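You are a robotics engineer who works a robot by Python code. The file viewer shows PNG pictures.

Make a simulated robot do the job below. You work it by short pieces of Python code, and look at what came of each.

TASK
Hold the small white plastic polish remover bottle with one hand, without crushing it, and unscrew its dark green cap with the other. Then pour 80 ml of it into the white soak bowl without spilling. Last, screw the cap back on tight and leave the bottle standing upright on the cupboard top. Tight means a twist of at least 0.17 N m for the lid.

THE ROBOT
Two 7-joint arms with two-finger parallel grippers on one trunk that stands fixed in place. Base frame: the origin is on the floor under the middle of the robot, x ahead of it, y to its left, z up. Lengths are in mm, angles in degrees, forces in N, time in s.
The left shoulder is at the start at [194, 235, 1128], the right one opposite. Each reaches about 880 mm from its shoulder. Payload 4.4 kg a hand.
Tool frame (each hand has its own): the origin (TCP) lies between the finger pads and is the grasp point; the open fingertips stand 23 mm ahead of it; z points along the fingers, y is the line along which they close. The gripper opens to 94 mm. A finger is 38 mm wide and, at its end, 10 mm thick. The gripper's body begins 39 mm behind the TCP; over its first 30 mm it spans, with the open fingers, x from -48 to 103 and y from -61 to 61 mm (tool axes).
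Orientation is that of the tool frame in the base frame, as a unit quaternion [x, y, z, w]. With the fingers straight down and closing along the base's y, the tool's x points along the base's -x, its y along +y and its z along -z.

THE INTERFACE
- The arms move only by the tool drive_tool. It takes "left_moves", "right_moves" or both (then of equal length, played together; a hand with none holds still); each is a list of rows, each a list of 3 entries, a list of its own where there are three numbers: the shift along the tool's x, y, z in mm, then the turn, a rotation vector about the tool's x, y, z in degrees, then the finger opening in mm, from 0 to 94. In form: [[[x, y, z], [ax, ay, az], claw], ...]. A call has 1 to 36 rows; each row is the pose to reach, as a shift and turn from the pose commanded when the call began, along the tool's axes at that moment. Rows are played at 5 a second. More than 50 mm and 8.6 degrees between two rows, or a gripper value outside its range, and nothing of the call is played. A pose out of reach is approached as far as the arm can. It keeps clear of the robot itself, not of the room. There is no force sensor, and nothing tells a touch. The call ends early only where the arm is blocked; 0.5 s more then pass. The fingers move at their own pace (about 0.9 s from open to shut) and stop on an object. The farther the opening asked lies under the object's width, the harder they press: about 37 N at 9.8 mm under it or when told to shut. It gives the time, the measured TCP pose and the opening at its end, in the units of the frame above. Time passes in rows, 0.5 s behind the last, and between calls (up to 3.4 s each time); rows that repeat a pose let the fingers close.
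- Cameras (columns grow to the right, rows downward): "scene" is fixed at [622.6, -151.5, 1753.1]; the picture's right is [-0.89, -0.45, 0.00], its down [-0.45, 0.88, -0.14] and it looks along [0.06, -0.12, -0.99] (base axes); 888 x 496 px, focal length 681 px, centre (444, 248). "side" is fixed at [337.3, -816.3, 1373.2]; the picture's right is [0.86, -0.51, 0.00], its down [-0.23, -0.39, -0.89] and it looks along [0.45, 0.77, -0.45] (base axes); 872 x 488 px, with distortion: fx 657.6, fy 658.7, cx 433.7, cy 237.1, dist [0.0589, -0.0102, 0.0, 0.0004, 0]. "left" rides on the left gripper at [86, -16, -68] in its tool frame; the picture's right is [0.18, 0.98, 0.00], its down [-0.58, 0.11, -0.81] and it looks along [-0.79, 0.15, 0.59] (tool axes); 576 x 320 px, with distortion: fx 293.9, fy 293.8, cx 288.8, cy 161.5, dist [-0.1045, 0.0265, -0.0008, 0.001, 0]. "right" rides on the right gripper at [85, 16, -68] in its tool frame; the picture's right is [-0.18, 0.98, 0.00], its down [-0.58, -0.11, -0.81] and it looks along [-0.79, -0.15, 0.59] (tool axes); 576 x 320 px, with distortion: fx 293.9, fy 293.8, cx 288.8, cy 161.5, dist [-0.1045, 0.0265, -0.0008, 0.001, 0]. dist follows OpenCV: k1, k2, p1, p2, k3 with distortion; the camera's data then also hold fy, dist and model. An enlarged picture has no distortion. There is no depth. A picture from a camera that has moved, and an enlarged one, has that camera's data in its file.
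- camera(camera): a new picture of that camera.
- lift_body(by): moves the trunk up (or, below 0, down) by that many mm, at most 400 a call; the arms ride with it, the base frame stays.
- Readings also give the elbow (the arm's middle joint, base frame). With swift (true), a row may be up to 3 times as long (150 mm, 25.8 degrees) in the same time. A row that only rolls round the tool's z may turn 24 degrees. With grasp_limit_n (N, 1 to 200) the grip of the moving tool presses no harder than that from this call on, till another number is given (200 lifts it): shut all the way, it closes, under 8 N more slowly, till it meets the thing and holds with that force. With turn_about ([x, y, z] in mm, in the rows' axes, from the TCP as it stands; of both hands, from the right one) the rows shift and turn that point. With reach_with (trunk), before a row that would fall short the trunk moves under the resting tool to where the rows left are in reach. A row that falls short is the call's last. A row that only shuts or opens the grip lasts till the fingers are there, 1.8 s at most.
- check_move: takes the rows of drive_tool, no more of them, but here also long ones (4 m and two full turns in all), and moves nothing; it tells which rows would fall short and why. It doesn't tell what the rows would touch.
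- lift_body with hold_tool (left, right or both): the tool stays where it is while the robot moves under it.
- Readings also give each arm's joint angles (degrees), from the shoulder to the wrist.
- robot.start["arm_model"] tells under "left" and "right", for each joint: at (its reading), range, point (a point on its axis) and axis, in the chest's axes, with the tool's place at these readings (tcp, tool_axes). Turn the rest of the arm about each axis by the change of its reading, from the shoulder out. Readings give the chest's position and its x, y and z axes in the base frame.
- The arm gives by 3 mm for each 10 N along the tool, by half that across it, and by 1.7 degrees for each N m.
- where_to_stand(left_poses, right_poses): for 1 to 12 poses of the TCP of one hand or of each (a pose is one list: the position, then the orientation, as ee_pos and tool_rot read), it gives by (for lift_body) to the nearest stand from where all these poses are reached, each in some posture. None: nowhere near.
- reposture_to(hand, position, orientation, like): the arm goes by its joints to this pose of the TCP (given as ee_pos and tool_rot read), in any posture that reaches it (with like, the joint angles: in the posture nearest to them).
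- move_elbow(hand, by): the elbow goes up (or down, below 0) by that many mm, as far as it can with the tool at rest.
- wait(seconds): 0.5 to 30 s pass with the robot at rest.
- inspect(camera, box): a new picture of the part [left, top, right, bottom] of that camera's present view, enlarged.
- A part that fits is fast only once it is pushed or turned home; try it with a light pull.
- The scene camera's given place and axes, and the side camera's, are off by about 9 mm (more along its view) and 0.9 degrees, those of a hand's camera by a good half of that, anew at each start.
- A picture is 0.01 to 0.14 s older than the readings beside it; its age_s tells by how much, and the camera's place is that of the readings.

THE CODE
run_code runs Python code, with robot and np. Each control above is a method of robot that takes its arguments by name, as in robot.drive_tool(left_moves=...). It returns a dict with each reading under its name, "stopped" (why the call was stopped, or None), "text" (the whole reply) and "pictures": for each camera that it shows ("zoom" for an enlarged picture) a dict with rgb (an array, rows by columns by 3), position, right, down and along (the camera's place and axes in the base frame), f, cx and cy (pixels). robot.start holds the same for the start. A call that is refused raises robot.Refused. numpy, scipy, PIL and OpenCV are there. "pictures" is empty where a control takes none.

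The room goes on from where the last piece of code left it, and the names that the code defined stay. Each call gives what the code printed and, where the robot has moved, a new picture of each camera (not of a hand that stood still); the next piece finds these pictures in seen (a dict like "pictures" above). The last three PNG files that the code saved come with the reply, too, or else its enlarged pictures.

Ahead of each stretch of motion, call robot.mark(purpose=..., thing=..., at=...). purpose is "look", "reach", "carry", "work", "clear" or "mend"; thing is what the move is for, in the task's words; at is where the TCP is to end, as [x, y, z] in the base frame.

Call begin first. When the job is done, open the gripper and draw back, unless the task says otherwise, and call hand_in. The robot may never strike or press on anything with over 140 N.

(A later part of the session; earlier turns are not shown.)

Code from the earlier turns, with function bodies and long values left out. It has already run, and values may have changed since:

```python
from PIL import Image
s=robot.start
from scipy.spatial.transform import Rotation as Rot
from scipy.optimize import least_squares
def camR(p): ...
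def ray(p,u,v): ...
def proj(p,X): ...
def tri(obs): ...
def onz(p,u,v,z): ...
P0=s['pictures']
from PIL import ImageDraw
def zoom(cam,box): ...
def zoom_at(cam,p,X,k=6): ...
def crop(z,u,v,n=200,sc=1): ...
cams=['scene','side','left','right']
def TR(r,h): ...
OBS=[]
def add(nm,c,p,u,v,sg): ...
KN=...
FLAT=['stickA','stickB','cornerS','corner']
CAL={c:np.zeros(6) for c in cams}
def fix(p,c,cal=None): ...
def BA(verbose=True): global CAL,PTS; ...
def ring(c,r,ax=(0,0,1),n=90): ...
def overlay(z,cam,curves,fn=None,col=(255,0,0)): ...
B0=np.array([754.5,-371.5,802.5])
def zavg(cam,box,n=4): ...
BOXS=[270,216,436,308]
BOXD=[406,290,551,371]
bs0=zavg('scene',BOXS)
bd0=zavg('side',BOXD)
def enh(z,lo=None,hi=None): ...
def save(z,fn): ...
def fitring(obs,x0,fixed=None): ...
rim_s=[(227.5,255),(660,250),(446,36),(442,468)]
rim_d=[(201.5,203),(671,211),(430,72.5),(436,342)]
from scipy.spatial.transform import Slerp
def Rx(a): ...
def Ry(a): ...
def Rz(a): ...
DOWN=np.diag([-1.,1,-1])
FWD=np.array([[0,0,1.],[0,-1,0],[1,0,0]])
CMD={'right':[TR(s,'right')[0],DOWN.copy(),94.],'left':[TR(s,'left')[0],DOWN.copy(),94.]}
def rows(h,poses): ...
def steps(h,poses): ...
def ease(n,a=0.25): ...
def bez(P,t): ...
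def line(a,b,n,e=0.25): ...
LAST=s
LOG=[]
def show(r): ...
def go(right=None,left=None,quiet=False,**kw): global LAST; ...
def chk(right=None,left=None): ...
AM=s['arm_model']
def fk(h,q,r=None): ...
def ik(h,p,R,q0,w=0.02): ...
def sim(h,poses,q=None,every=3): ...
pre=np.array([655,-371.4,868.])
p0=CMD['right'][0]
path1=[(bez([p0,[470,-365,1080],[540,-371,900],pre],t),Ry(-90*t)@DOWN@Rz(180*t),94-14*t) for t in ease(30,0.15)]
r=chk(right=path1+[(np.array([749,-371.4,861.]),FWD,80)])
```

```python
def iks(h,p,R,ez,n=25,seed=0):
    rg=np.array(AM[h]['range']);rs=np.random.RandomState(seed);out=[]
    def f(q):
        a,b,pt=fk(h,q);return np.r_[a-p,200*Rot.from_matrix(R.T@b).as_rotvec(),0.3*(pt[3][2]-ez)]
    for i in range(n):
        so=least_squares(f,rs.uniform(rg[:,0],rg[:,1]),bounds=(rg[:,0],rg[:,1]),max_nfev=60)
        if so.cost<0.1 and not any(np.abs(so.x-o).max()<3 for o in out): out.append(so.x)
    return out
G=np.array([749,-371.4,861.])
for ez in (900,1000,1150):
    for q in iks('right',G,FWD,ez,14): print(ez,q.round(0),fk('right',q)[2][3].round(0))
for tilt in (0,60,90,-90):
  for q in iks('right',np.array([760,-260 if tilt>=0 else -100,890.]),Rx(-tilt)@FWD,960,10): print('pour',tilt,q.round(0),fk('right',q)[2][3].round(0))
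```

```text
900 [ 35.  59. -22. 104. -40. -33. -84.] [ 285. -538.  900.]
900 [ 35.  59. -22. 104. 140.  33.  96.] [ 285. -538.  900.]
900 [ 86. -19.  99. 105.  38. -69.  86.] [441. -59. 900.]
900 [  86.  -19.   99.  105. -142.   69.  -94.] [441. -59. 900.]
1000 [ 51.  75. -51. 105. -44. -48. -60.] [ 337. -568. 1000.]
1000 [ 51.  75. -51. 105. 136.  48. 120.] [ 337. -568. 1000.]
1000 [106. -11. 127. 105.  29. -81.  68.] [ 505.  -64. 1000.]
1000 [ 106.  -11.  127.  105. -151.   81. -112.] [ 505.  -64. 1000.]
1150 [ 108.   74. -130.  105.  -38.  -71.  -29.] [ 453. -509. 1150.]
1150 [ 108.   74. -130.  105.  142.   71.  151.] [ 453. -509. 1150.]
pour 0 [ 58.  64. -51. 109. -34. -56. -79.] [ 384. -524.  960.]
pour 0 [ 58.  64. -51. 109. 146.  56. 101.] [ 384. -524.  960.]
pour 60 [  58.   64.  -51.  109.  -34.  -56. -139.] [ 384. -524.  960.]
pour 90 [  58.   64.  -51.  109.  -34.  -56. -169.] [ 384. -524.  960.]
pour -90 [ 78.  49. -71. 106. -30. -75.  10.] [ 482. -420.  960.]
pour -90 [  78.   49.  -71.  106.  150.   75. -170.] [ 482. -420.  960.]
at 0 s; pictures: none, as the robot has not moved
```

```python
pre=np.array([635,-371.4,920.])
sol=[q for q in iks('right',pre,FWD,1010,14) if q[4]<0 and q[1]>20][0];print(sol)
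q0=np.array(s['right_joint angles'])
for t in np.linspace(0,1,11):
    p,R,pt=fk('right',q0+(sol-q0)*t);print(round(t,1),p.round(0),'z',R[:,2],'cam',(p+R@[100,16,-68]).round(0),'wr',pt[5].round(0),'el',pt[3].round(0))
def quat(R): return [float(x) for x in Rot.from_matrix(R).as_quat()]
for W,hd in (((665,-170,890),20),((665,-200,890),15)):
  for q in iks('right',np.array(W,float),Rz(hd)@FWD,980,10): print('work',q.round(0),fk('right',q)[2][3].round(0))
  pl_=[(np.array([W[0],W[1],975.]),Rz(a)@DOWN,40) for a in (0,)]
  sim('left',pl_)
```

```text
[ 21.38  78.91 -21.19 127.44 -38.22 -49.73 -73.3 ]
0.0 [ 390. -359. 1177.] z [ 0. -0. -1.] cam [ 290. -343. 1245.] wr [ 390. -359. 1339.] el [  82. -519. 1342.]
0.1 [ 437. -330. 1151.] z [ 0.09  0.19 -0.98] cam [ 333. -317. 1214.] wr [ 423. -360. 1310.] el [ 125. -537. 1335.]
0.2 [ 478. -300. 1128.] z [ 0.16  0.38 -0.91] cam [ 373. -288. 1189.] wr [ 452. -362. 1276.] el [ 165. -553. 1320.]
0.3 [ 515. -274. 1109.] z [ 0.25  0.55 -0.8 ] cam [ 412. -261. 1171.] wr [ 476. -364. 1237.] el [ 201. -568. 1296.]
0.4 [ 549. -255. 1092.] z [ 0.34  0.69 -0.64] cam [ 449. -240. 1160.] wr [ 494. -366. 1196.] el [ 230. -581. 1265.]
0.5 [ 580. -245. 1075.] z [ 0.46  0.76 -0.47] cam [ 486. -231. 1151.] wr [ 506. -368. 1151.] el [ 253. -592. 1228.]
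0.6 [ 608. -248. 1057.] z [ 0.59  0.75 -0.3 ] cam [ 521. -237. 1142.] wr [ 512. -370. 1105.] el [ 266. -600. 1187.]
0.7 [ 631. -263. 1034.] z [ 0.73  0.66 -0.15] cam [ 552. -258. 1127.] wr [ 512. -371. 1058.] el [ 271. -606. 1143.]
0.8 [ 645. -291. 1004.] z [ 0.86  0.5  -0.04] cam [ 573. -294. 1102.] wr [ 505. -372. 1011.] el [ 266. -609. 1097.]
0.9 [ 648. -328.  966.] z [0.96 0.27 0.01] cam [ 579. -339. 1066.] wr [ 492. -372.  964.] el [ 253. -608. 1052.]
1.0 [ 635. -371.  920.] z [ 1. -0.  0.] cam [ 567. -387. 1020.] wr [ 473. -371.  920.] el [ 231. -603. 1010.]
work [ 61.  68. -63. 124. -41. -53. -74.] [ 383. -534.  980.]
work [ 61.  68. -63. 124. 139.  53. 106.] [ 383. -534.  980.]
0 [ 665. -170.  975.] [115.  18. -70.  72.  87. -94.  78.] 0.0 el [ 563.  161. 1116.]
work [ 57.  69. -60. 125. -41. -55. -75.] [ 365. -545.  980.]
work [ 57.  69. -60. 125. 139.  55. 105.] [ 365. -545.  980.]
0 [ 665. -200.  975.] [117.  13. -70.  65.  87. -93.  77.] 0.0 el [ 555.  129. 1120.]
at 0 s; pictures: none, as the robot has not moved
```

```python
robot.mark(purpose='reach',thing='polish remover bottle',at=[749,-371,861])
r=robot.reposture_to(hand='right',position=[float(x) for x in pre],orientation=quat(FWD),like=[float(x) for x in sol])
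LAST=r;CMD['right']=[pre.copy(),FWD.copy(),94.];show(r);print(r['text'])
```

```text
t 4.5 stopped None
right [ 635.  -371.2  919.9] dp [ 0.   0.2 -0.1] drot [0.16 0.16 0.32] gap 94.0 q [21.4, 79.5, -21.0, 127.5, -38.1, -49.5, -72.7] el [230.0, -602.4, 1012.3]
left [ 493.   -46.8 1136.8] dp [ 0.4  0.1 -0.5] drot [-0.11 -0.11  0.  ] gap 94.1 q [119.6, 36.6, -52.9, 114.2, 106.5, -108.0, 107.8] el [563.9, 274.8, 1183.1]
chest [146.3, 0.8, 1116.0]
t: 4.5
left_ee_pos: [493.0, -46.8, 1136.8]
left_tool_rot: [0.0, 1.0, -0.001, 0.001]
left_finger_gap: 94.1
left_joint angles: [119.6, 36.6, -52.9, 114.2, 106.5, -108.0, 107.8]
left_elbow: [563.9, 274.8, 1183.1]
right_ee_pos: [635.0, -371.2, 919.9]
right_tool_rot: [0.708, 0.001, 0.706, -0.003]
right_finger_gap: 94.0
right_joint angles: [21.4, 79.5, -21.0, 127.5, -38.1, -49.5, -72.7]
right_elbow: [230.0, -602.4, 1012.3]
trunk travel left (down, up): [-125.0, 263.0]
chest position: [146.3, 0.8, 1116.0]
chest axes: [[0.8943, -0.0001, -0.4475], [0.0, 1.0, -0.0001], [0.4475, 0.0001, 0.8943]]
at 4 s; pictures: scene, right, side
```

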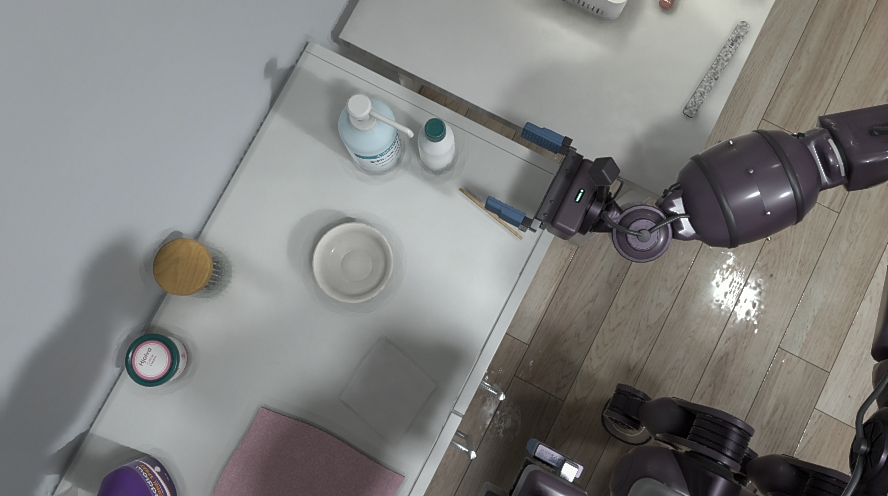

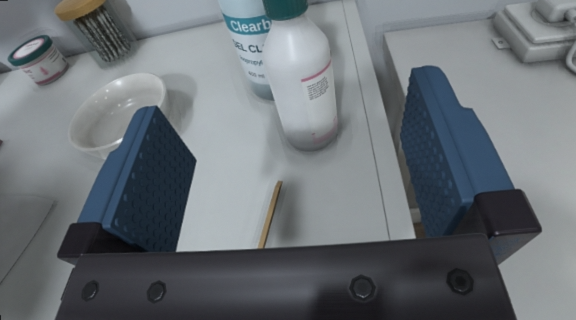

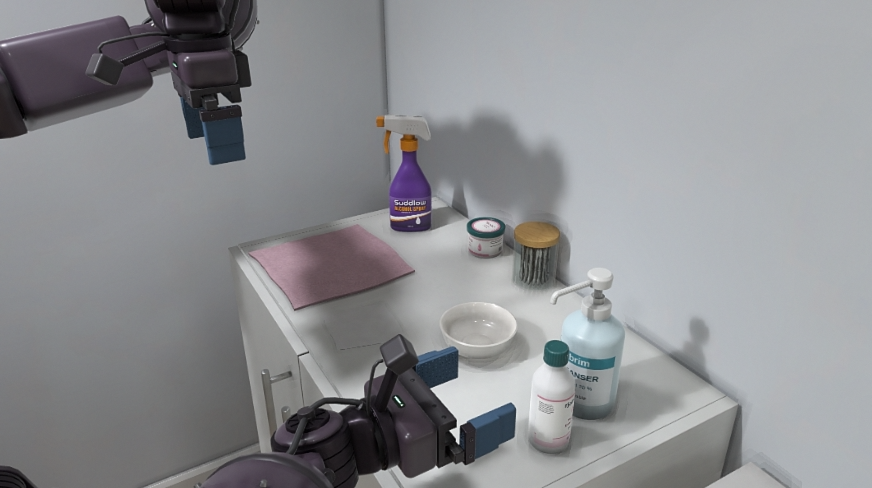

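```python
P1=dict(seen);pr,Rr=TR(LAST,'right')
def montage(items,fn,n=250,nc=4):
    M=Image.new('RGB',(n*nc,n*((len(items)+nc-1)//nc)));out=[]
    for i,(c,p,X) in enumerate(items):
        z=zoom_at(c,fix(p,c),X)
        if z is None: out.append(None);continue
        u,v=proj(fix(z,c),X)[0];im,q=crop(z,u,v,n);j,k=i%nc,i//nc
        q['cx']+=j*n;q['cy']+=k*n;out.append(q)
        d=ImageDraw.Draw(im);u,v=proj(fix(q,c),X)[0]-[j*n,k*n];d.ellipse((u-1,v-1,u+1,v+1),fill=(255,0,0))
        M.paste(im,(j*n,k*n))
    M.save(fn);return out
it=[('right',P1['right'],PTS['stickA']),('right',P1['right'],PTS['cornerS']+[0,0,0]),('side',P1['side'],pr+Rr@[0,56,23]),('side',P1['side'],pr+Rr@[0,-52,23]),
('scene',P1['scene'],pr+Rr@[18,52,23]),('scene',P1['scene'],pr+Rr@[18,-52,23]),('right',P1['right'],pr+Rr@[18,52,23]),('right',P1['right'],pr+Rr@[18,-52,23])]
T1=montage(it,'a.png')
zg=zoom('side',[260,320,560,488]);zg2=zoom('scene',[470,110,740,270])
def seg(a,b,n=40): return np.linspace(a,b,n)
cur=[seg(pr+Rr@a,pr+Rr@b) for a,b in [([0,0,23],[0,0,-162]),([-48,-61,-39],[-48,61,-39]),([-48,61,-39],[103,61,-39]),([103,-61,-39],[103,61,-39]),([85,16,-68],[85,16,0]),([-50,0,-162],[50,0,-162])]]
overlay(zg,'side',cur,'b.png');overlay(zg2,'scene',cur,'c.png')
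```

```text
at 4 s; pictures: a.png, b.png, c.png
```

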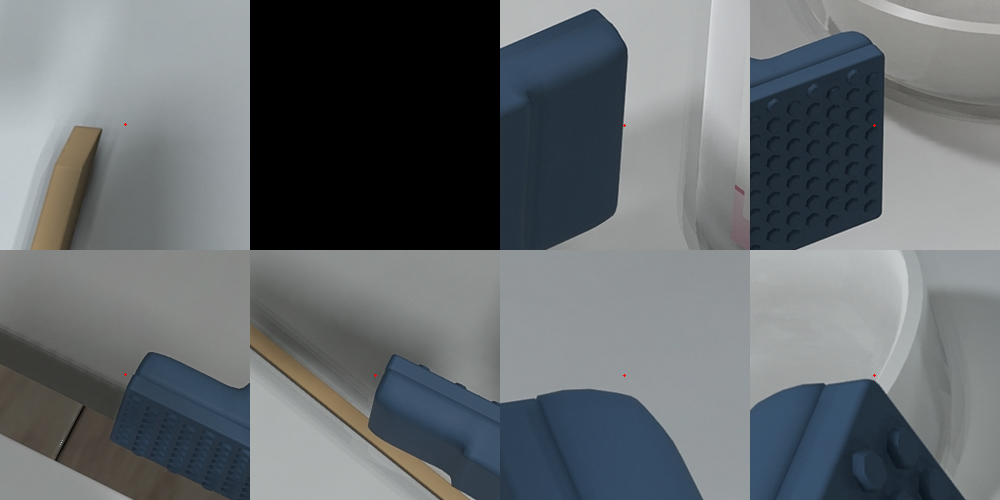

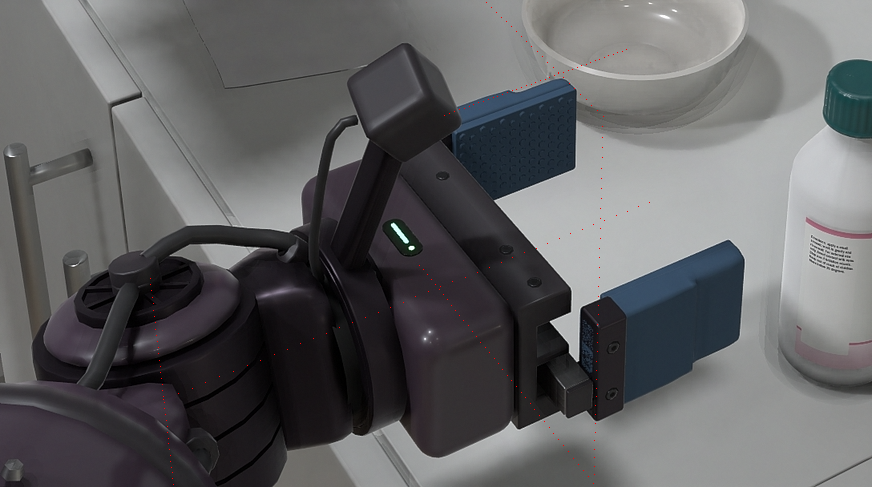

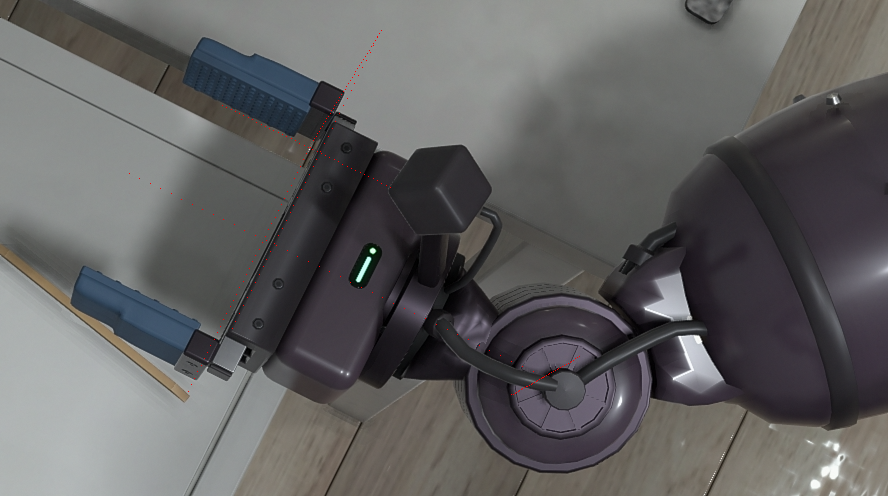

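```python
def montage_px(items,fn,n=250,nc=4,k=6):
    M=Image.new('RGB',(n*nc,n*((len(items)+nc-1)//nc)));out=[]
    for i,(c,p,u,v) in enumerate(items):
        o,d=ray(p,u,v);X=o+d*300
        z=zoom_at(c,p,X,k);u,v=proj(z,X)[0];im,q=crop(z,u,v,n);j,kk=i%nc,i//nc
        q['cx']+=j*n;q['cy']+=kk*n;out.append(q);M.paste(im,(j*n,kk*n))
    M.save(fn);return out
pL=robot.camera(camera='left')['pictures']['left'];pR=P1['right']
T2=montage_px([('right',pR,91,291),('right',pR,157,292),('right',pR,362,288),('right',pR,460,281),
('left',pL,110,253),('left',pL,212,261),('left',pL,428,271),('left',pL,497,272),
('right',pR,145,112),('right',pR,422,72),('left',pL,155,52),('left',pL,435,97)],'a.png')
zr1=zoom('right',[220,0,400,160]);zr2=zoom('right',[50,60,210,170])
overlay(zr1,'right',[ring(B0+[0,0,h],r) for h,r in [(0,20),(4,24),(92,24),(117,12.8)]],'b.png');save(zr2,'c.png')
```

```text
at 4 s; pictures: a.png, b.png, c.png
```

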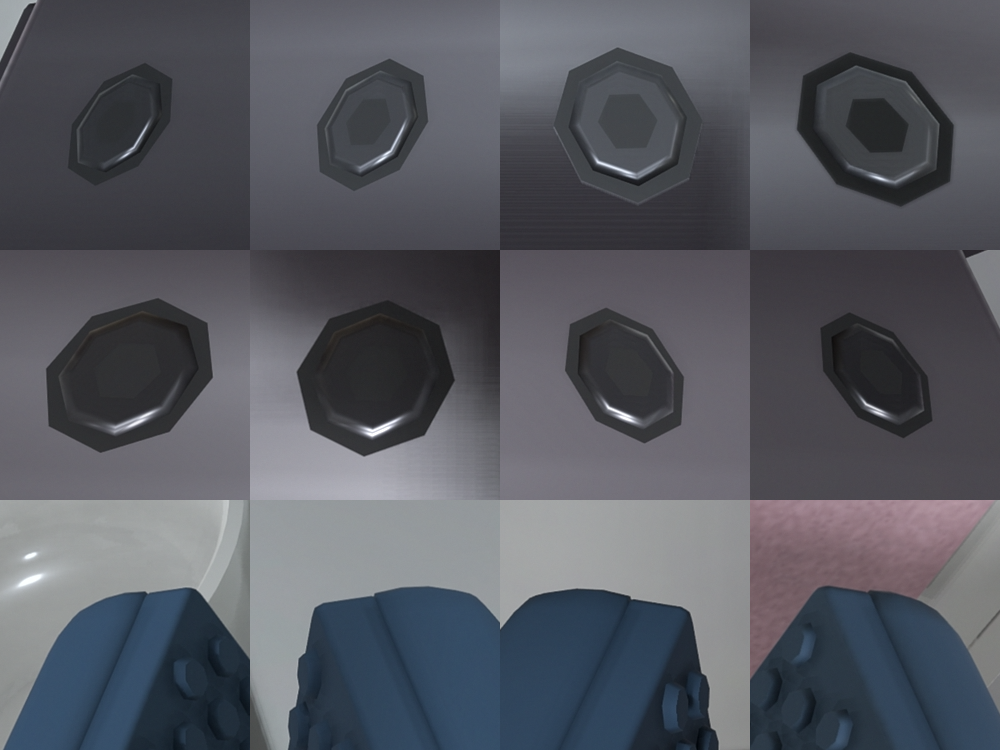

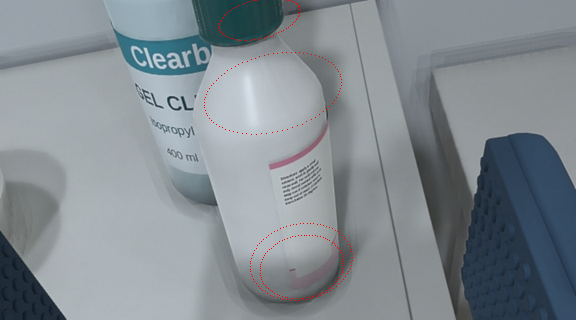

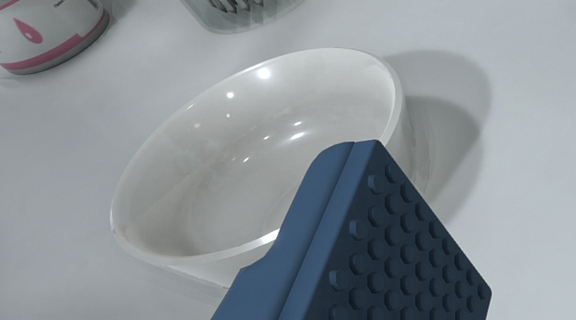

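```python
def mount(p,T): return T[1].T@(np.array(p['position'])-T[0]), camR(p)@T[1]
for p,T in((P0['right'],TR(s,'right')),(P1['right'],TR(LAST,'right')),(P0['left'],TR(s,'left')),(pL,TR(LAST,'left'))): print(mount(p,T)[0],np.round(mount(p,T)[1],4).tolist())
TOBS=[] # (name, sign, toolpose, cam, pic,u,v,sg)
TRr=TR(LAST,'right');TLl=TR(LAST,'left')
for i,(nm,sg,uv) in enumerate([('s2',-1,(120,124)),('s1',-1,(372.5,124.5)),('s1',1,(628,126)),('s2',1,(875.5,129.5))]): TOBS.append((nm,sg,TRr,'right',T2[i],*uv,2))
for i,(nm,sg,uv) in enumerate([('s2',-1,(130,375)),('s1',-1,(376,378)),('s1',1,(625,375.5)),('s2',1,(876.5,375))]): TOBS.append((nm,sg,TLl,'left',T2[4+i],*uv,2))
TOBS+=[('seam',-1,TRr,'right',T2[8],146,592,4),('seam',1,TRr,'right',T2[9],375,594,4),('seam',-1,TLl,'left',T2[10],630,596,4),('seam',1,TLl,'left',T2[11],868,591,4)]
TOBS+=[('s2',-1,TRr,'scene',zg2,258,323,1),('s1',-1,TRr,'scene',zg2,278,283,1),('s1',1,TRr,'scene',zg2,326,187,1),('s2',1,TRr,'scene',zg2,346,148,1)]
TOBS+=[('s1',-1,TRr,'side',zg,442,176,1),('s1',1,TRr,'side',zg,506,250,1),('s2',1,TRr,'side',zg,534,283,1)]
TOBS+=[('seam',1,TRr,'scene',T1[4],135,375,3),('seam',-1,TRr,'scene',T1[5],390,362,3),('seam',-1,TRr,'side',T1[3],871,42,3)]
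TOBS+=[('tipo',1,TRr,'side',T1[2],621.5,131,3),('tipi',-1,TRr,'side',T1[3],882.5,135,3)]
TP={'s1':([21,21,-48],[10,10,10]),'s2':([21,38,-48],[10,10,10]),'seam':([18,51,22.5],[1.5,1.5,.7]),'tipo':([0,55,22.5],[.3,1.5,.7]),'tipi':([0,48,22.7],[.3,1,.5])}
add('stickA','right',T1[0],88,127,2)
def BA(verbose=True):
    global CAL,PTS,TPT
    names=sorted({o[0] for o in OBS});tn=list(TP)
    X0=[PTS[n] if n in PTS else KN[n][0] if n in KN else tri([(fix(o[2],o[1]),o[3],o[4]) for o in OBS if o[0]==n])[0] for n in names]
    x0=np.concatenate([np.concatenate([CAL[c] for c in cams]),np.ravel(X0),np.ravel([TP[n][0] for n in tn]),[803]]);k0=24+3*len(names)
    def res(x,det=False):
        cal={c:x[6*i:6*i+6] for i,c in enumerate(cams)};X=dict(zip(names,x[24:k0].reshape(-1,3)));Y=dict(zip(tn,x[k0:-1].reshape(-1,3)));r=[];dd=[]
        for nm,c,p,u,v,sg in OBS:
            e=(proj(fix(p,c,cal),X[nm])[0]-[u,v]);r+=list(e/sg);dd.append((nm,c,e))
        for nm,sn,T,c,p,u,v,sg in TOBS:
            e=(proj(fix(p,c,cal),T[0]+T[1]@(Y[nm]*[1,sn,1]))[0]-[u,v]);r+=list(e/sg);dd.append((nm,c,e))
        for c in cams:
            k=1 if c in('scene','side') else .55
            r+=list(cal[c]/np.array([5,5,8,.55,.55,.55])/k)
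        for n in KN:
            if n in X: r+=list((X[n]-KN[n][0])/KN[n][1])
        for n in tn: r+=list((Y[n]-TP[n][0])/TP[n][1])
        for n in FLAT: r.append((X[n][2]-x[-1]-(0.7 if 'stick' in n else 0))/0.5)
        return dd if det else np.array(r)
    so=least_squares(res,x0,loss='soft_l1',f_scale=2,x_scale='jac',max_nfev=40)
    x=so.x;CAL={c:x[6*i:6*i+6] for i,c in enumerate(cams)};PTS=dict(zip(names,x[24:k0].reshape(-1,3)));TPT=dict(zip(tn,x[k0:-1].reshape(-1,3)))
    sd=np.sqrt(np.diag(np.linalg.inv(so.jac.T@so.jac)))
    if verbose:
        print('cost',so.cost,'table',x[-1],sd[-1])
        for i,c in enumerate(cams): print(c,CAL[c],sd[6*i:6*i+6])
        for i,n in enumerate(names): print(n,PTS[n],sd[24+3*i:27+3*i])
        print(TPT)
        print([(n,c,e.round(1).tolist()) for n,c,e in res(x,True) if np.abs(e).max()>3])
    return x[-1]
ZT=BA()
B0=np.r_[PTS['cap'][:2],ZT]
overlay(zr1,'right',[ring(B0+[0,0,h],r) for h,r in [(0,20),(4,24),(92,24),(117,12.8)]],'b.png')
```

```text
[ 84.06  18.27 -67.5 ] [[-0.1848, 0.9827, 0.0005], [-0.5817, -0.1089, -0.8061], [-0.7921, -0.1493, 0.5919]]
[ 84.76  14.99 -66.33] [[-0.1844, 0.9828, -0.0015], [-0.5821, -0.1104, -0.8055], [-0.7919, -0.1477, 0.5925]]
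[ 83.46 -14.34 -68.34] [[0.1837, 0.983, -0.0007], [-0.5825, 0.1083, -0.8055], [-0.7918, 0.1485, 0.5925]]
[ 83.36 -14.24 -68.44] [[0.1836, 0.983, -0.0008], [-0.583, 0.1083, -0.8052], [-0.7914, 0.1483, 0.593]]
cost 30.94596691926001 table 800.5618571009732 0.9181792920616788
scene [ 4.19 -0.14 -5.06  0.57  0.8   0.61] [2.85 2.11 1.52 0.13 0.19 0.09]
side [ 6.64 -3.64  4.54  0.27  0.75  0.01] [1.14 1.35 1.4  0.1  0.09 0.08]
left [-4.53 -1.36  4.66  0.19 -0.5   0.02] [0.18 0.44 0.71 0.09 0.07 0.06]
right [ 3.96 -4.45  2.38  0.08  0.74  0.52] [0.15 0.43 0.72 0.07 0.04 0.06]
cap [ 755.77 -369.59  936.64] [0.78 0.47 0.83]
cloth1 [586.99  46.32 806.2 ] [0.78 0.78 1.27]
cloth2 [806.19  56.17 806.78] [1.14 0.92 1.39]
corner [1003.35 -438.08  800.68] [1.4  0.71 1.01]
cornerS [1003.44 -420.59  800.61] [1.39 0.72 1.01]
lf- [ 492.39 -102.9  1114.41] [0.95 1.17 0.98]
nozzle [ 770.93 -339.15  972.1 ] [0.79 0.51 0.83]
rf+c [ 407.43 -305.52 1154.01] [1.3  1.36 1.94]
rf- [ 389.31 -416.03 1153.32] [0.8  1.13 0.95]
rf-c [ 407.9  -412.03 1154.54] [1.4  1.41 1.86]
stickA [ 705.91 -341.32  801.21] [0.7  0.25 0.88]
stickB [ 593.49 -317.76  801.13] [0.63 0.4  0.91]
{'s1': array([ 25.87,  21.55, -48.56]), 's2': array([ 26.03,  39.16, -48.59]), 'seam': array([19.03, 50.83, 21.89]), 'tipo': array([-0.06, 56.6 , 22.41]), 'tipi': array([ 0.01, 48.2 , 22.66])}
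[('cap', 'scene', [1.6, 4.0]), ('nozzle', 'scene', [-1.0, -4.7]), ('nozzle', 'side', [-2.8, -3.4]), ('nozzle', 'right', [-3.2, -2.5]), ('cornerS', 'right', [4.0, -1.2]), ('seam', 'scene', [-0.2, 3.6]), ('seam', 'side', [2.2, 3.1])]
at 4 s; pictures: b.png
```

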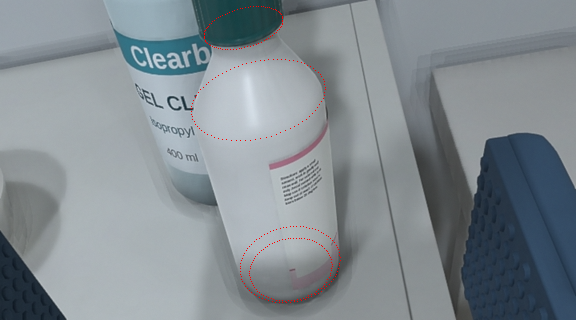

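```python
def mountR(sn):
    a=np.radians(10.62)*sn;ph=np.arcsin(0.5922)
    rad=np.array([np.cos(a),np.sin(a),0]);rt=np.array([-np.sin(a),np.cos(a),0])
    al=-np.cos(ph)*rad+np.array([0,0,np.sin(ph)]);dn=np.cross(al,rt);return np.array([rt,dn,al])
MR={'right':mountR(1),'left':mountR(-1)};MP={'right':np.array([85.5,16,-68.]),'left':np.array([85.5,-16,-68.])}
def TC(p,h):
    R=camR(p).T@MR[h];U,_,Vt=np.linalg.svd(R);R=U@Vt
    return np.array(p['position'])-R@MP[h],R
for p,h,T in((P0['right'],'right',TR(s,'right')),(P1['right'],'right',TRr),(P0['left'],'left',TR(s,'left')),(pL,'left',TLl)):
    a=TC(p,h);print(h,a[0]-T[0],np.degrees(Rot.from_matrix(a[1]@T[1].T).as_rotvec()))
print(fk('right',LAST['right_joint angles'])[0]-TRr[0],fk('left',LAST['left_joint angles'])[0]-TLl[0])
TCr=TC(P1['right'],'right');TCl=TC(pL,'left')
TOBS=[(o[0],o[1],TCr if o[2] is TRr else TCl)+o[3:] for o in TOBS]
pr,Rr=TC(P0['right'],'right');pl,Rl=TC(P0['left'],'left')
KN={'rf-':(pr+Rr@[0,-56.5,22.5],1.),'lf-':(pl+Rl@[0,-56.5,22.5],1.),'rf+c':(pr+Rr@[-18,52,22],2),'rf-c':(pr+Rr@[-18,-52,22],2)}
ZT=BA()
B0=np.r_[PTS['cap'][:2],ZT]
overlay(zr1,'right',[ring(B0+[0,0,h],r) for h,r in [(0,20),(4,24),(92,24),(117,12.8)]],'b.png')
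```

```text
right [ 1.45  2.19 -0.46] [-0.04 -0.02 -0.03]
right [ 1.7   0.93 -0.74] [ 0.01 -0.01 -0.09]
left [2.01 1.66 0.31] [ 0.04  0.03 -0.03]
left [2.07 1.74 0.35] [ 0.03  0.06 -0.04]
[ 0.39  0.18 -0.47] [ 0.77  1.63 -0.42]
cost 25.78033374403498 table 799.1817556520236 0.9154054742939427
scene [ 1.62  0.62 -6.59  0.54  0.78  0.55] [2.73 2.08 1.48 0.13 0.18 0.09]
side [ 6.91 -5.09  4.43  0.35  0.68 -0.03] [1.11 1.31 1.35 0.09 0.09 0.08]
left [-3.18  0.52  6.02  0.07 -0.48 -0.04] [0.18 0.43 0.7  0.09 0.07 0.06]
right [ 2.99 -5.35  3.78  0.16  0.59  0.44] [0.15 0.43 0.71 0.07 0.04 0.06]
cap [ 757.76 -368.96  935.73] [0.78 0.46 0.84]
cloth1 [589.02  48.49 804.38] [0.77 0.76 1.25]
cloth2 [808.85  58.13 805.17] [1.12 0.91 1.38]
corner [1006.09 -437.94  799.27] [1.39 0.69 1.01]
cornerS [1006.19 -420.4   799.2 ] [1.38 0.69 1.  ]
lf- [ 494.23 -101.79 1114.91] [0.86 0.98 0.87]
nozzle [ 773.03 -338.46  971.24] [0.78 0.5  0.81]
rf+c [ 408.61 -303.88 1153.73] [1.28 1.31 1.92]
rf- [ 390.47 -414.34 1153.37] [0.73 0.96 0.84]
rf-c [ 409.05 -410.42 1154.44] [1.39 1.44 1.86]
stickA [ 707.7  -340.64  799.83] [0.69 0.25 0.87]
stickB [ 595.03 -316.89  799.83] [0.62 0.39 0.91]
{'s1': array([ 25.95,  21.6 , -48.74]), 's2': array([ 26.06,  39.3 , -48.76]), 'seam': array([19.02, 51.  , 21.96]), 'tipo': array([-0.06, 56.84, 22.43]), 'tipi': array([-0.  , 48.17, 22.63])}
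[('cap', 'scene', [2.0, 3.6]), ('cap', 'right', [-1.3, 3.3]), ('nozzle', 'scene', [-0.7, -5.2]), ('seam', 'scene', [-0.6, 3.6])]
at 4 s; pictures: b.png
```

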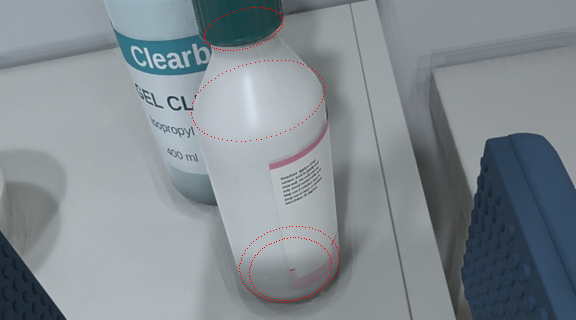

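```python
RG=Ry(3)@FWD;print(RG[:,2])
G=np.array([751.,-370.,860.5])
a=CMD['right'];mid=np.array([708,-370,866.])
sl=Slerp([0,1],Rot.from_matrix([a[1],RG]))
path=[(bez([a[0],[665,-370.5,875],mid],t),sl(min(t,1)).as_matrix(),94-20*t) for t in ease(7,0.25)]
chk(right=path+[(G,RG,74)])
r=go(right=path)
```

```text
[ 1.    0.   -0.05]
every row is in reach
t 6.6 stopped None
right [ 708.  -370.5  864.2] dp [ 0.  -0.5 -1.8] drot [-0.    0.08 -0.16] gap 78.0 q [33.8, 69.6, -29.1, 112.4, -37.0, -42.1, -77.2] el [277.5, -570.6, 956.2]
left [ 492.6  -46.9 1137.2] dp [ 0.   0.  -0.1] drot [-0.11 -0.11  0.  ] gap 94.1 q [119.6, 36.7, -52.9, 114.2, 106.5, -108.0, 107.8] el [563.9, 274.8, 1183.1]
chest [146.0, 0.7, 1116.0]
at 7 s; pictures: scene, right, side
```

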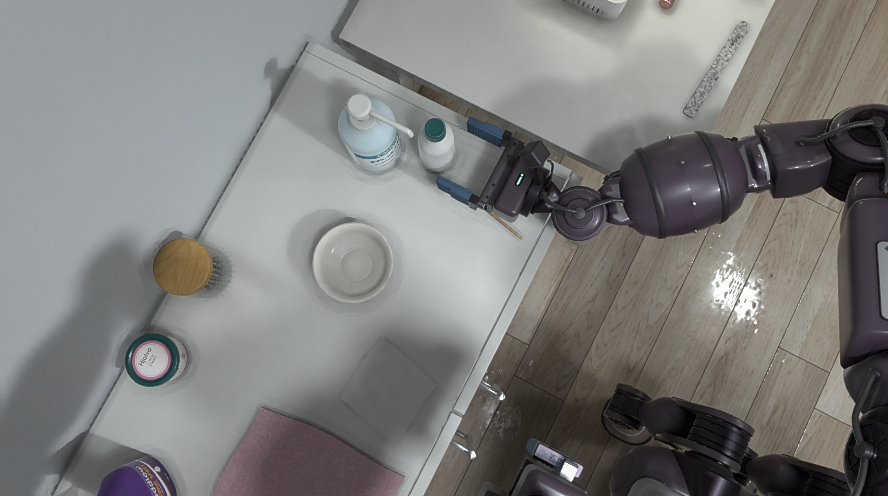

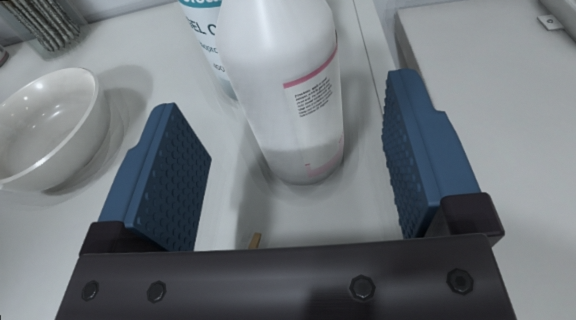

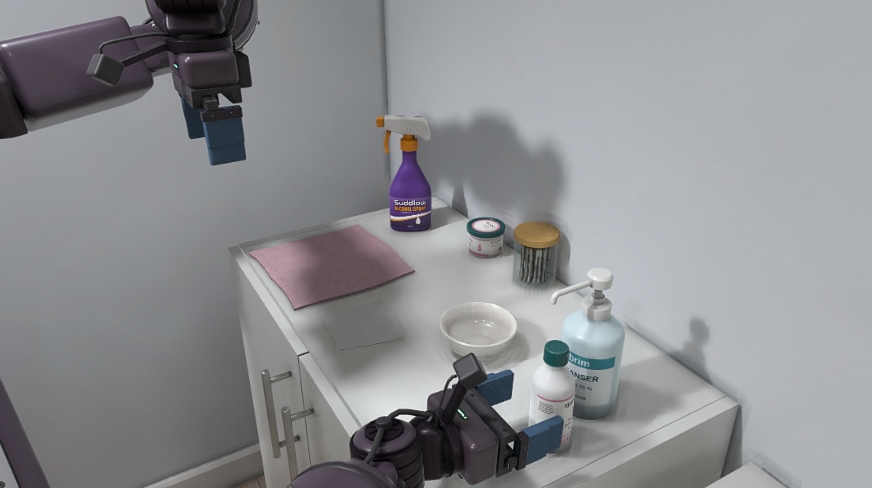

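```python
P2=dict(seen);T2c=TC(P2['right'],'right');print(T2c[0]-TR(LAST,'right')[0],T2c[0]-CMD['right'][0])
zr3=zoom('right',[190,0,400,200]);zr4=zavg('right',[0,55,130,200],3)
overlay(zr3,'right',[ring(B0+[0,0,h],r) for h,r in [(0,20),(4,24),(30,24),(60,24),(92,24)]],'a.png')
Image.fromarray(enh(zr4,60,220)['rgb'].astype(np.uint8)).resize((1152,640),Image.BICUBIC).save('b.png')
T3=montage([('right',P2['right'],PTS['stickA'])],'c.png',nc=1)
```

```text
[ 0.11  2.07 -0.18] [ 0.11  1.57 -1.98]
at 7 s; pictures: a.png, b.png, c.png
```

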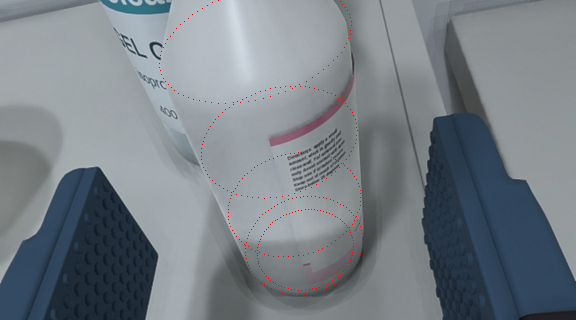

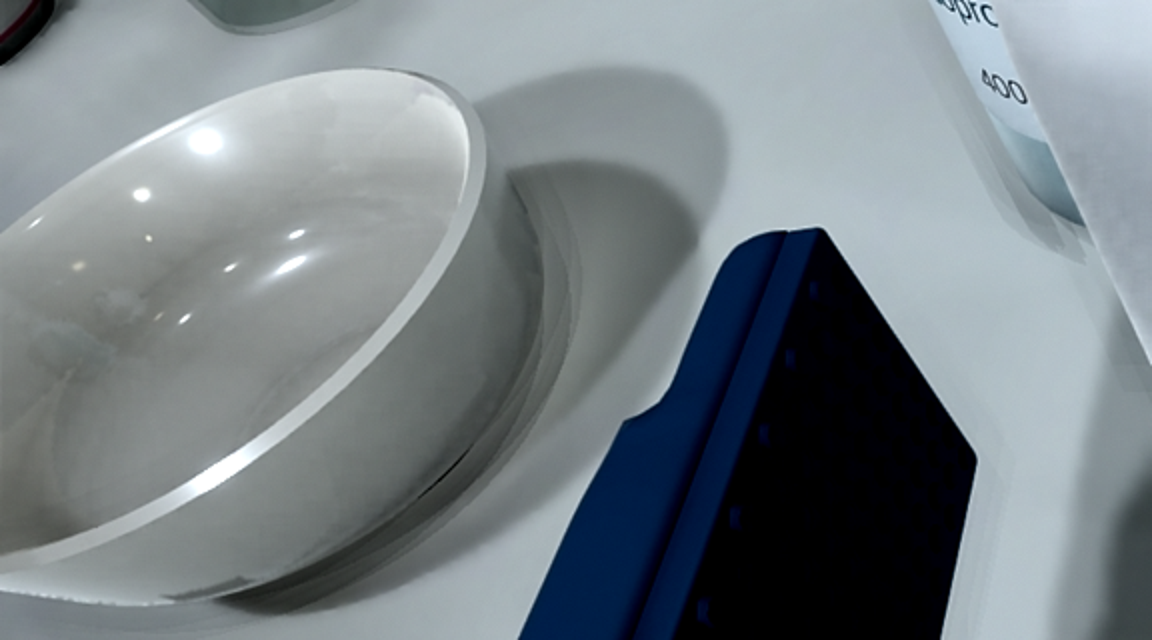

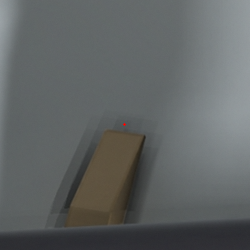

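```python
G=np.array([752.,-370.3,861.])
path=line(CMD['right'],(G,RG,62),5)+[(G,RG,62),(G,RG,0)]
r=go(right=path,grasp_limit_n=12)
```

```text
t 9.3 stopped None
right [ 752.5 -371.1  862.1] dp [ 0.5 -0.8  1.1] drot [-0.    0.08 -0.16] gap 46.7 q [40.4, 66.4, -31.2, 104.7, -35.5, -38.3, -78.8] el [305.4, -554.1, 941.1]
left [ 492.6  -46.9 1137.3] dp [0. 0. 0.] drot [-0.11 -0.11  0.  ] gap 94.1 q [119.6, 36.6, -52.9, 114.2, 106.5, -108.0, 107.8] el [563.9, 274.8, 1183.1]
chest [146.0, 0.7, 1116.0]
at 9 s; pictures: scene, right, side
```

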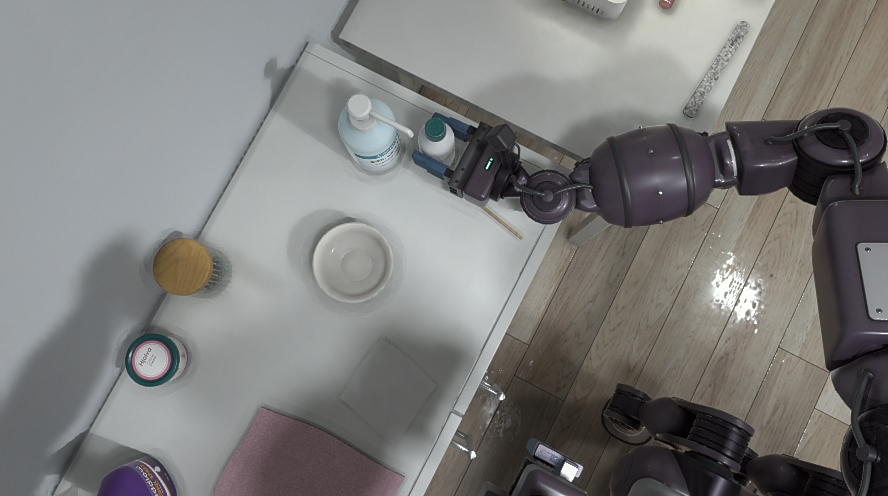

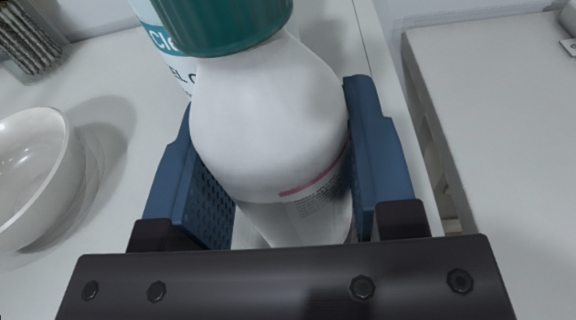

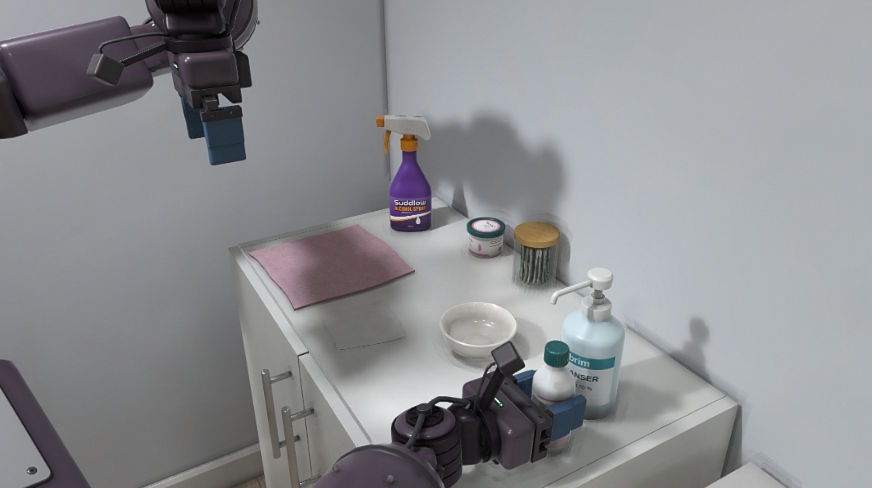

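```python
P3=dict(seen);TG=TC(P3['right'],'right');print('bottle base in tool',TG[1].T@(B0-TG[0]),'axis',TG[1].T@[0,0,1.])
zr5=zavg('right',[0,95,120,260],3);zhold=zoom('right',[130,0,400,150])
a=CMD['left']
chk(left=[(a[0],Rz(-y)@DOWN,94) for y in range(20,261,20)])
Wb=np.array([660,-165.]);
pth=[(a[0]+(np.r_[Wb,975]-a[0])*t,Rz(-240*t)@DOWN,45) for t in np.linspace(0,1,21)[1:]]
chk(left=pth+[(pth[-1][0],Rz(-240+y)@DOWN,45) for y in range(20,321,20)])
for ez in (1120,1200,1260):
    for q in iks('left',np.r_[Wb,965],DOWN,ez,10): print(ez,q.round(0),fk('left',q)[2][3].round(0))
```

```text
bottle base in tool [-62.27  -0.39   8.02] axis [ 1.    0.   -0.05]
left hand would fall short: row 10, 11, 12, 13 (row 10: joint 1, 7 at its end (1 is at the shoulder); short by 2.0 mm and 67.0 degrees; another posture of the arm reaches the last pose; with reach_with the robot looks for a place from which the rows are in reach)
left hand would fall short: row 16, 17, 18, 19, 20, 21, 22, 23 (row 16: joint 5, 7 at its end (1 is at the shoulder); short by 2.0 mm and 46.0 degrees; another posture of the arm reaches the last pose; with reach_with the robot looks for a place from which the rows are in reach)
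1120 [ 116.   19.  -73.   74.  -91.   91. -101.] [ 564.  169. 1120.]
1120 [116.  19. -73.  74.  89. -91.  79.] [ 564.  168. 1120.]
1200 [ 129.   21.  -94.   74.  -73.   76. -103.] [ 555.  158. 1200.]
1200 [129.  21. -94.  74. 107. -76.  77.] [ 555.  158. 1200.]
1260 [ 141.   18. -111.   74.  -54.   64. -109.] [ 531.  128. 1260.]
1260 [ 141.   18. -111.   74.  126.  -64.   71.] [ 531.  128. 1260.]
at 9 s; pictures: scene, side, 091_zoom.png, 092_zoom.png, 093_zoom.png
```

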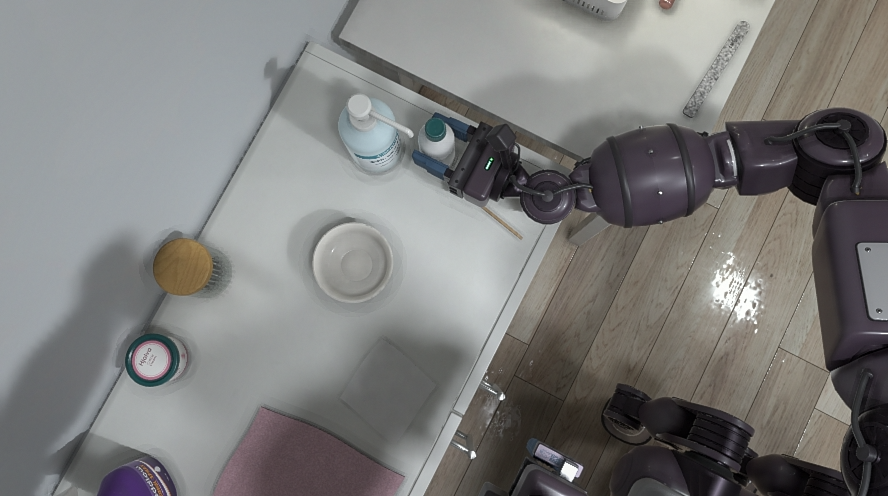

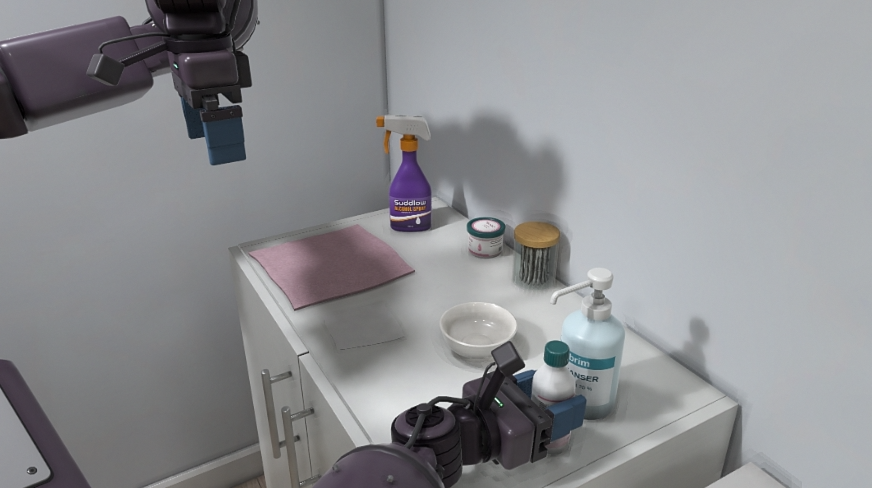

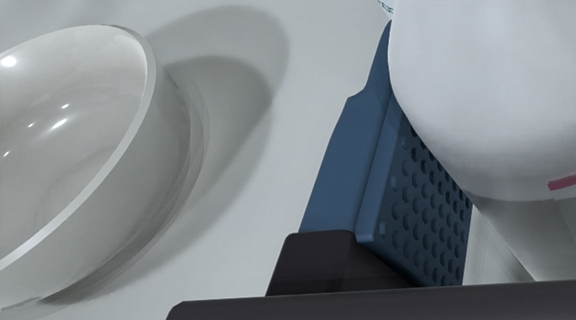

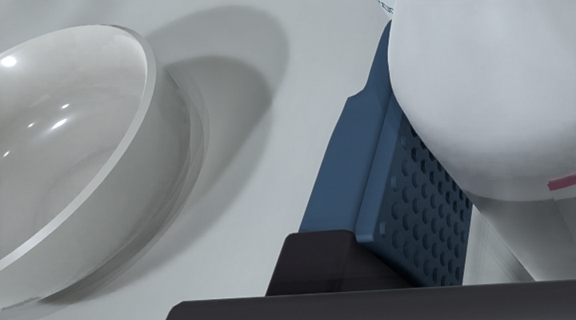

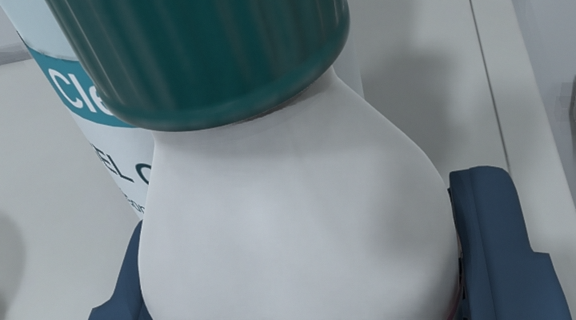

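```python
def rows(h,poses):
    p0,R0,_=CMD[h];out=[];prev=np.zeros(3)
    for p,R,g in poses:
        v=np.degrees(Rot.from_matrix(R0.T@R).as_rotvec());n=np.linalg.norm(v)
        ax=v/n if n>1e-6 else (prev/np.linalg.norm(prev) if np.linalg.norm(prev)>1e-6 else np.array([0,0,1.]))
        v=min((v+ax*360*k for k in(-1,0,1)),key=lambda w:np.linalg.norm(w-prev));prev=v
        out.append([[float(x) for x in R0.T@(p-p0)],[float(x) for x in v],float(g)])
    return out
chk(left=[(a[0],Rz(-y)@DOWN,94) for y in range(20,261,20)])
chk(left=pth+[(pth[-1][0],Rz(-240+y)@DOWN,45) for y in range(20,321,20)])
zf=zoom('scene',[480,100,760,260])
pt=fk('right',LAST['right_joint angles'])[2];w=pt[5];ax=pt[4]-w;ax/=np.linalg.norm(ax)
overlay(zf,'scene',[ring(w+ax*d,r,ax) for d,r in [(50,30),(70,50),(90,62),(110,68),(130,70)]],'a.png')
zl=zoom('side',[0,0,300,168]);pl,Rl=TCl
overlay(zl,'side',[seg(pl+Rl@[x,-18,-50],pl+Rl@[x,-18,-100],11) for x in (80,90,100,110)],'b.png')
```

```text
every row is in reach
every row is in reach
at 9 s; pictures: scene, side, a.png, b.png
```

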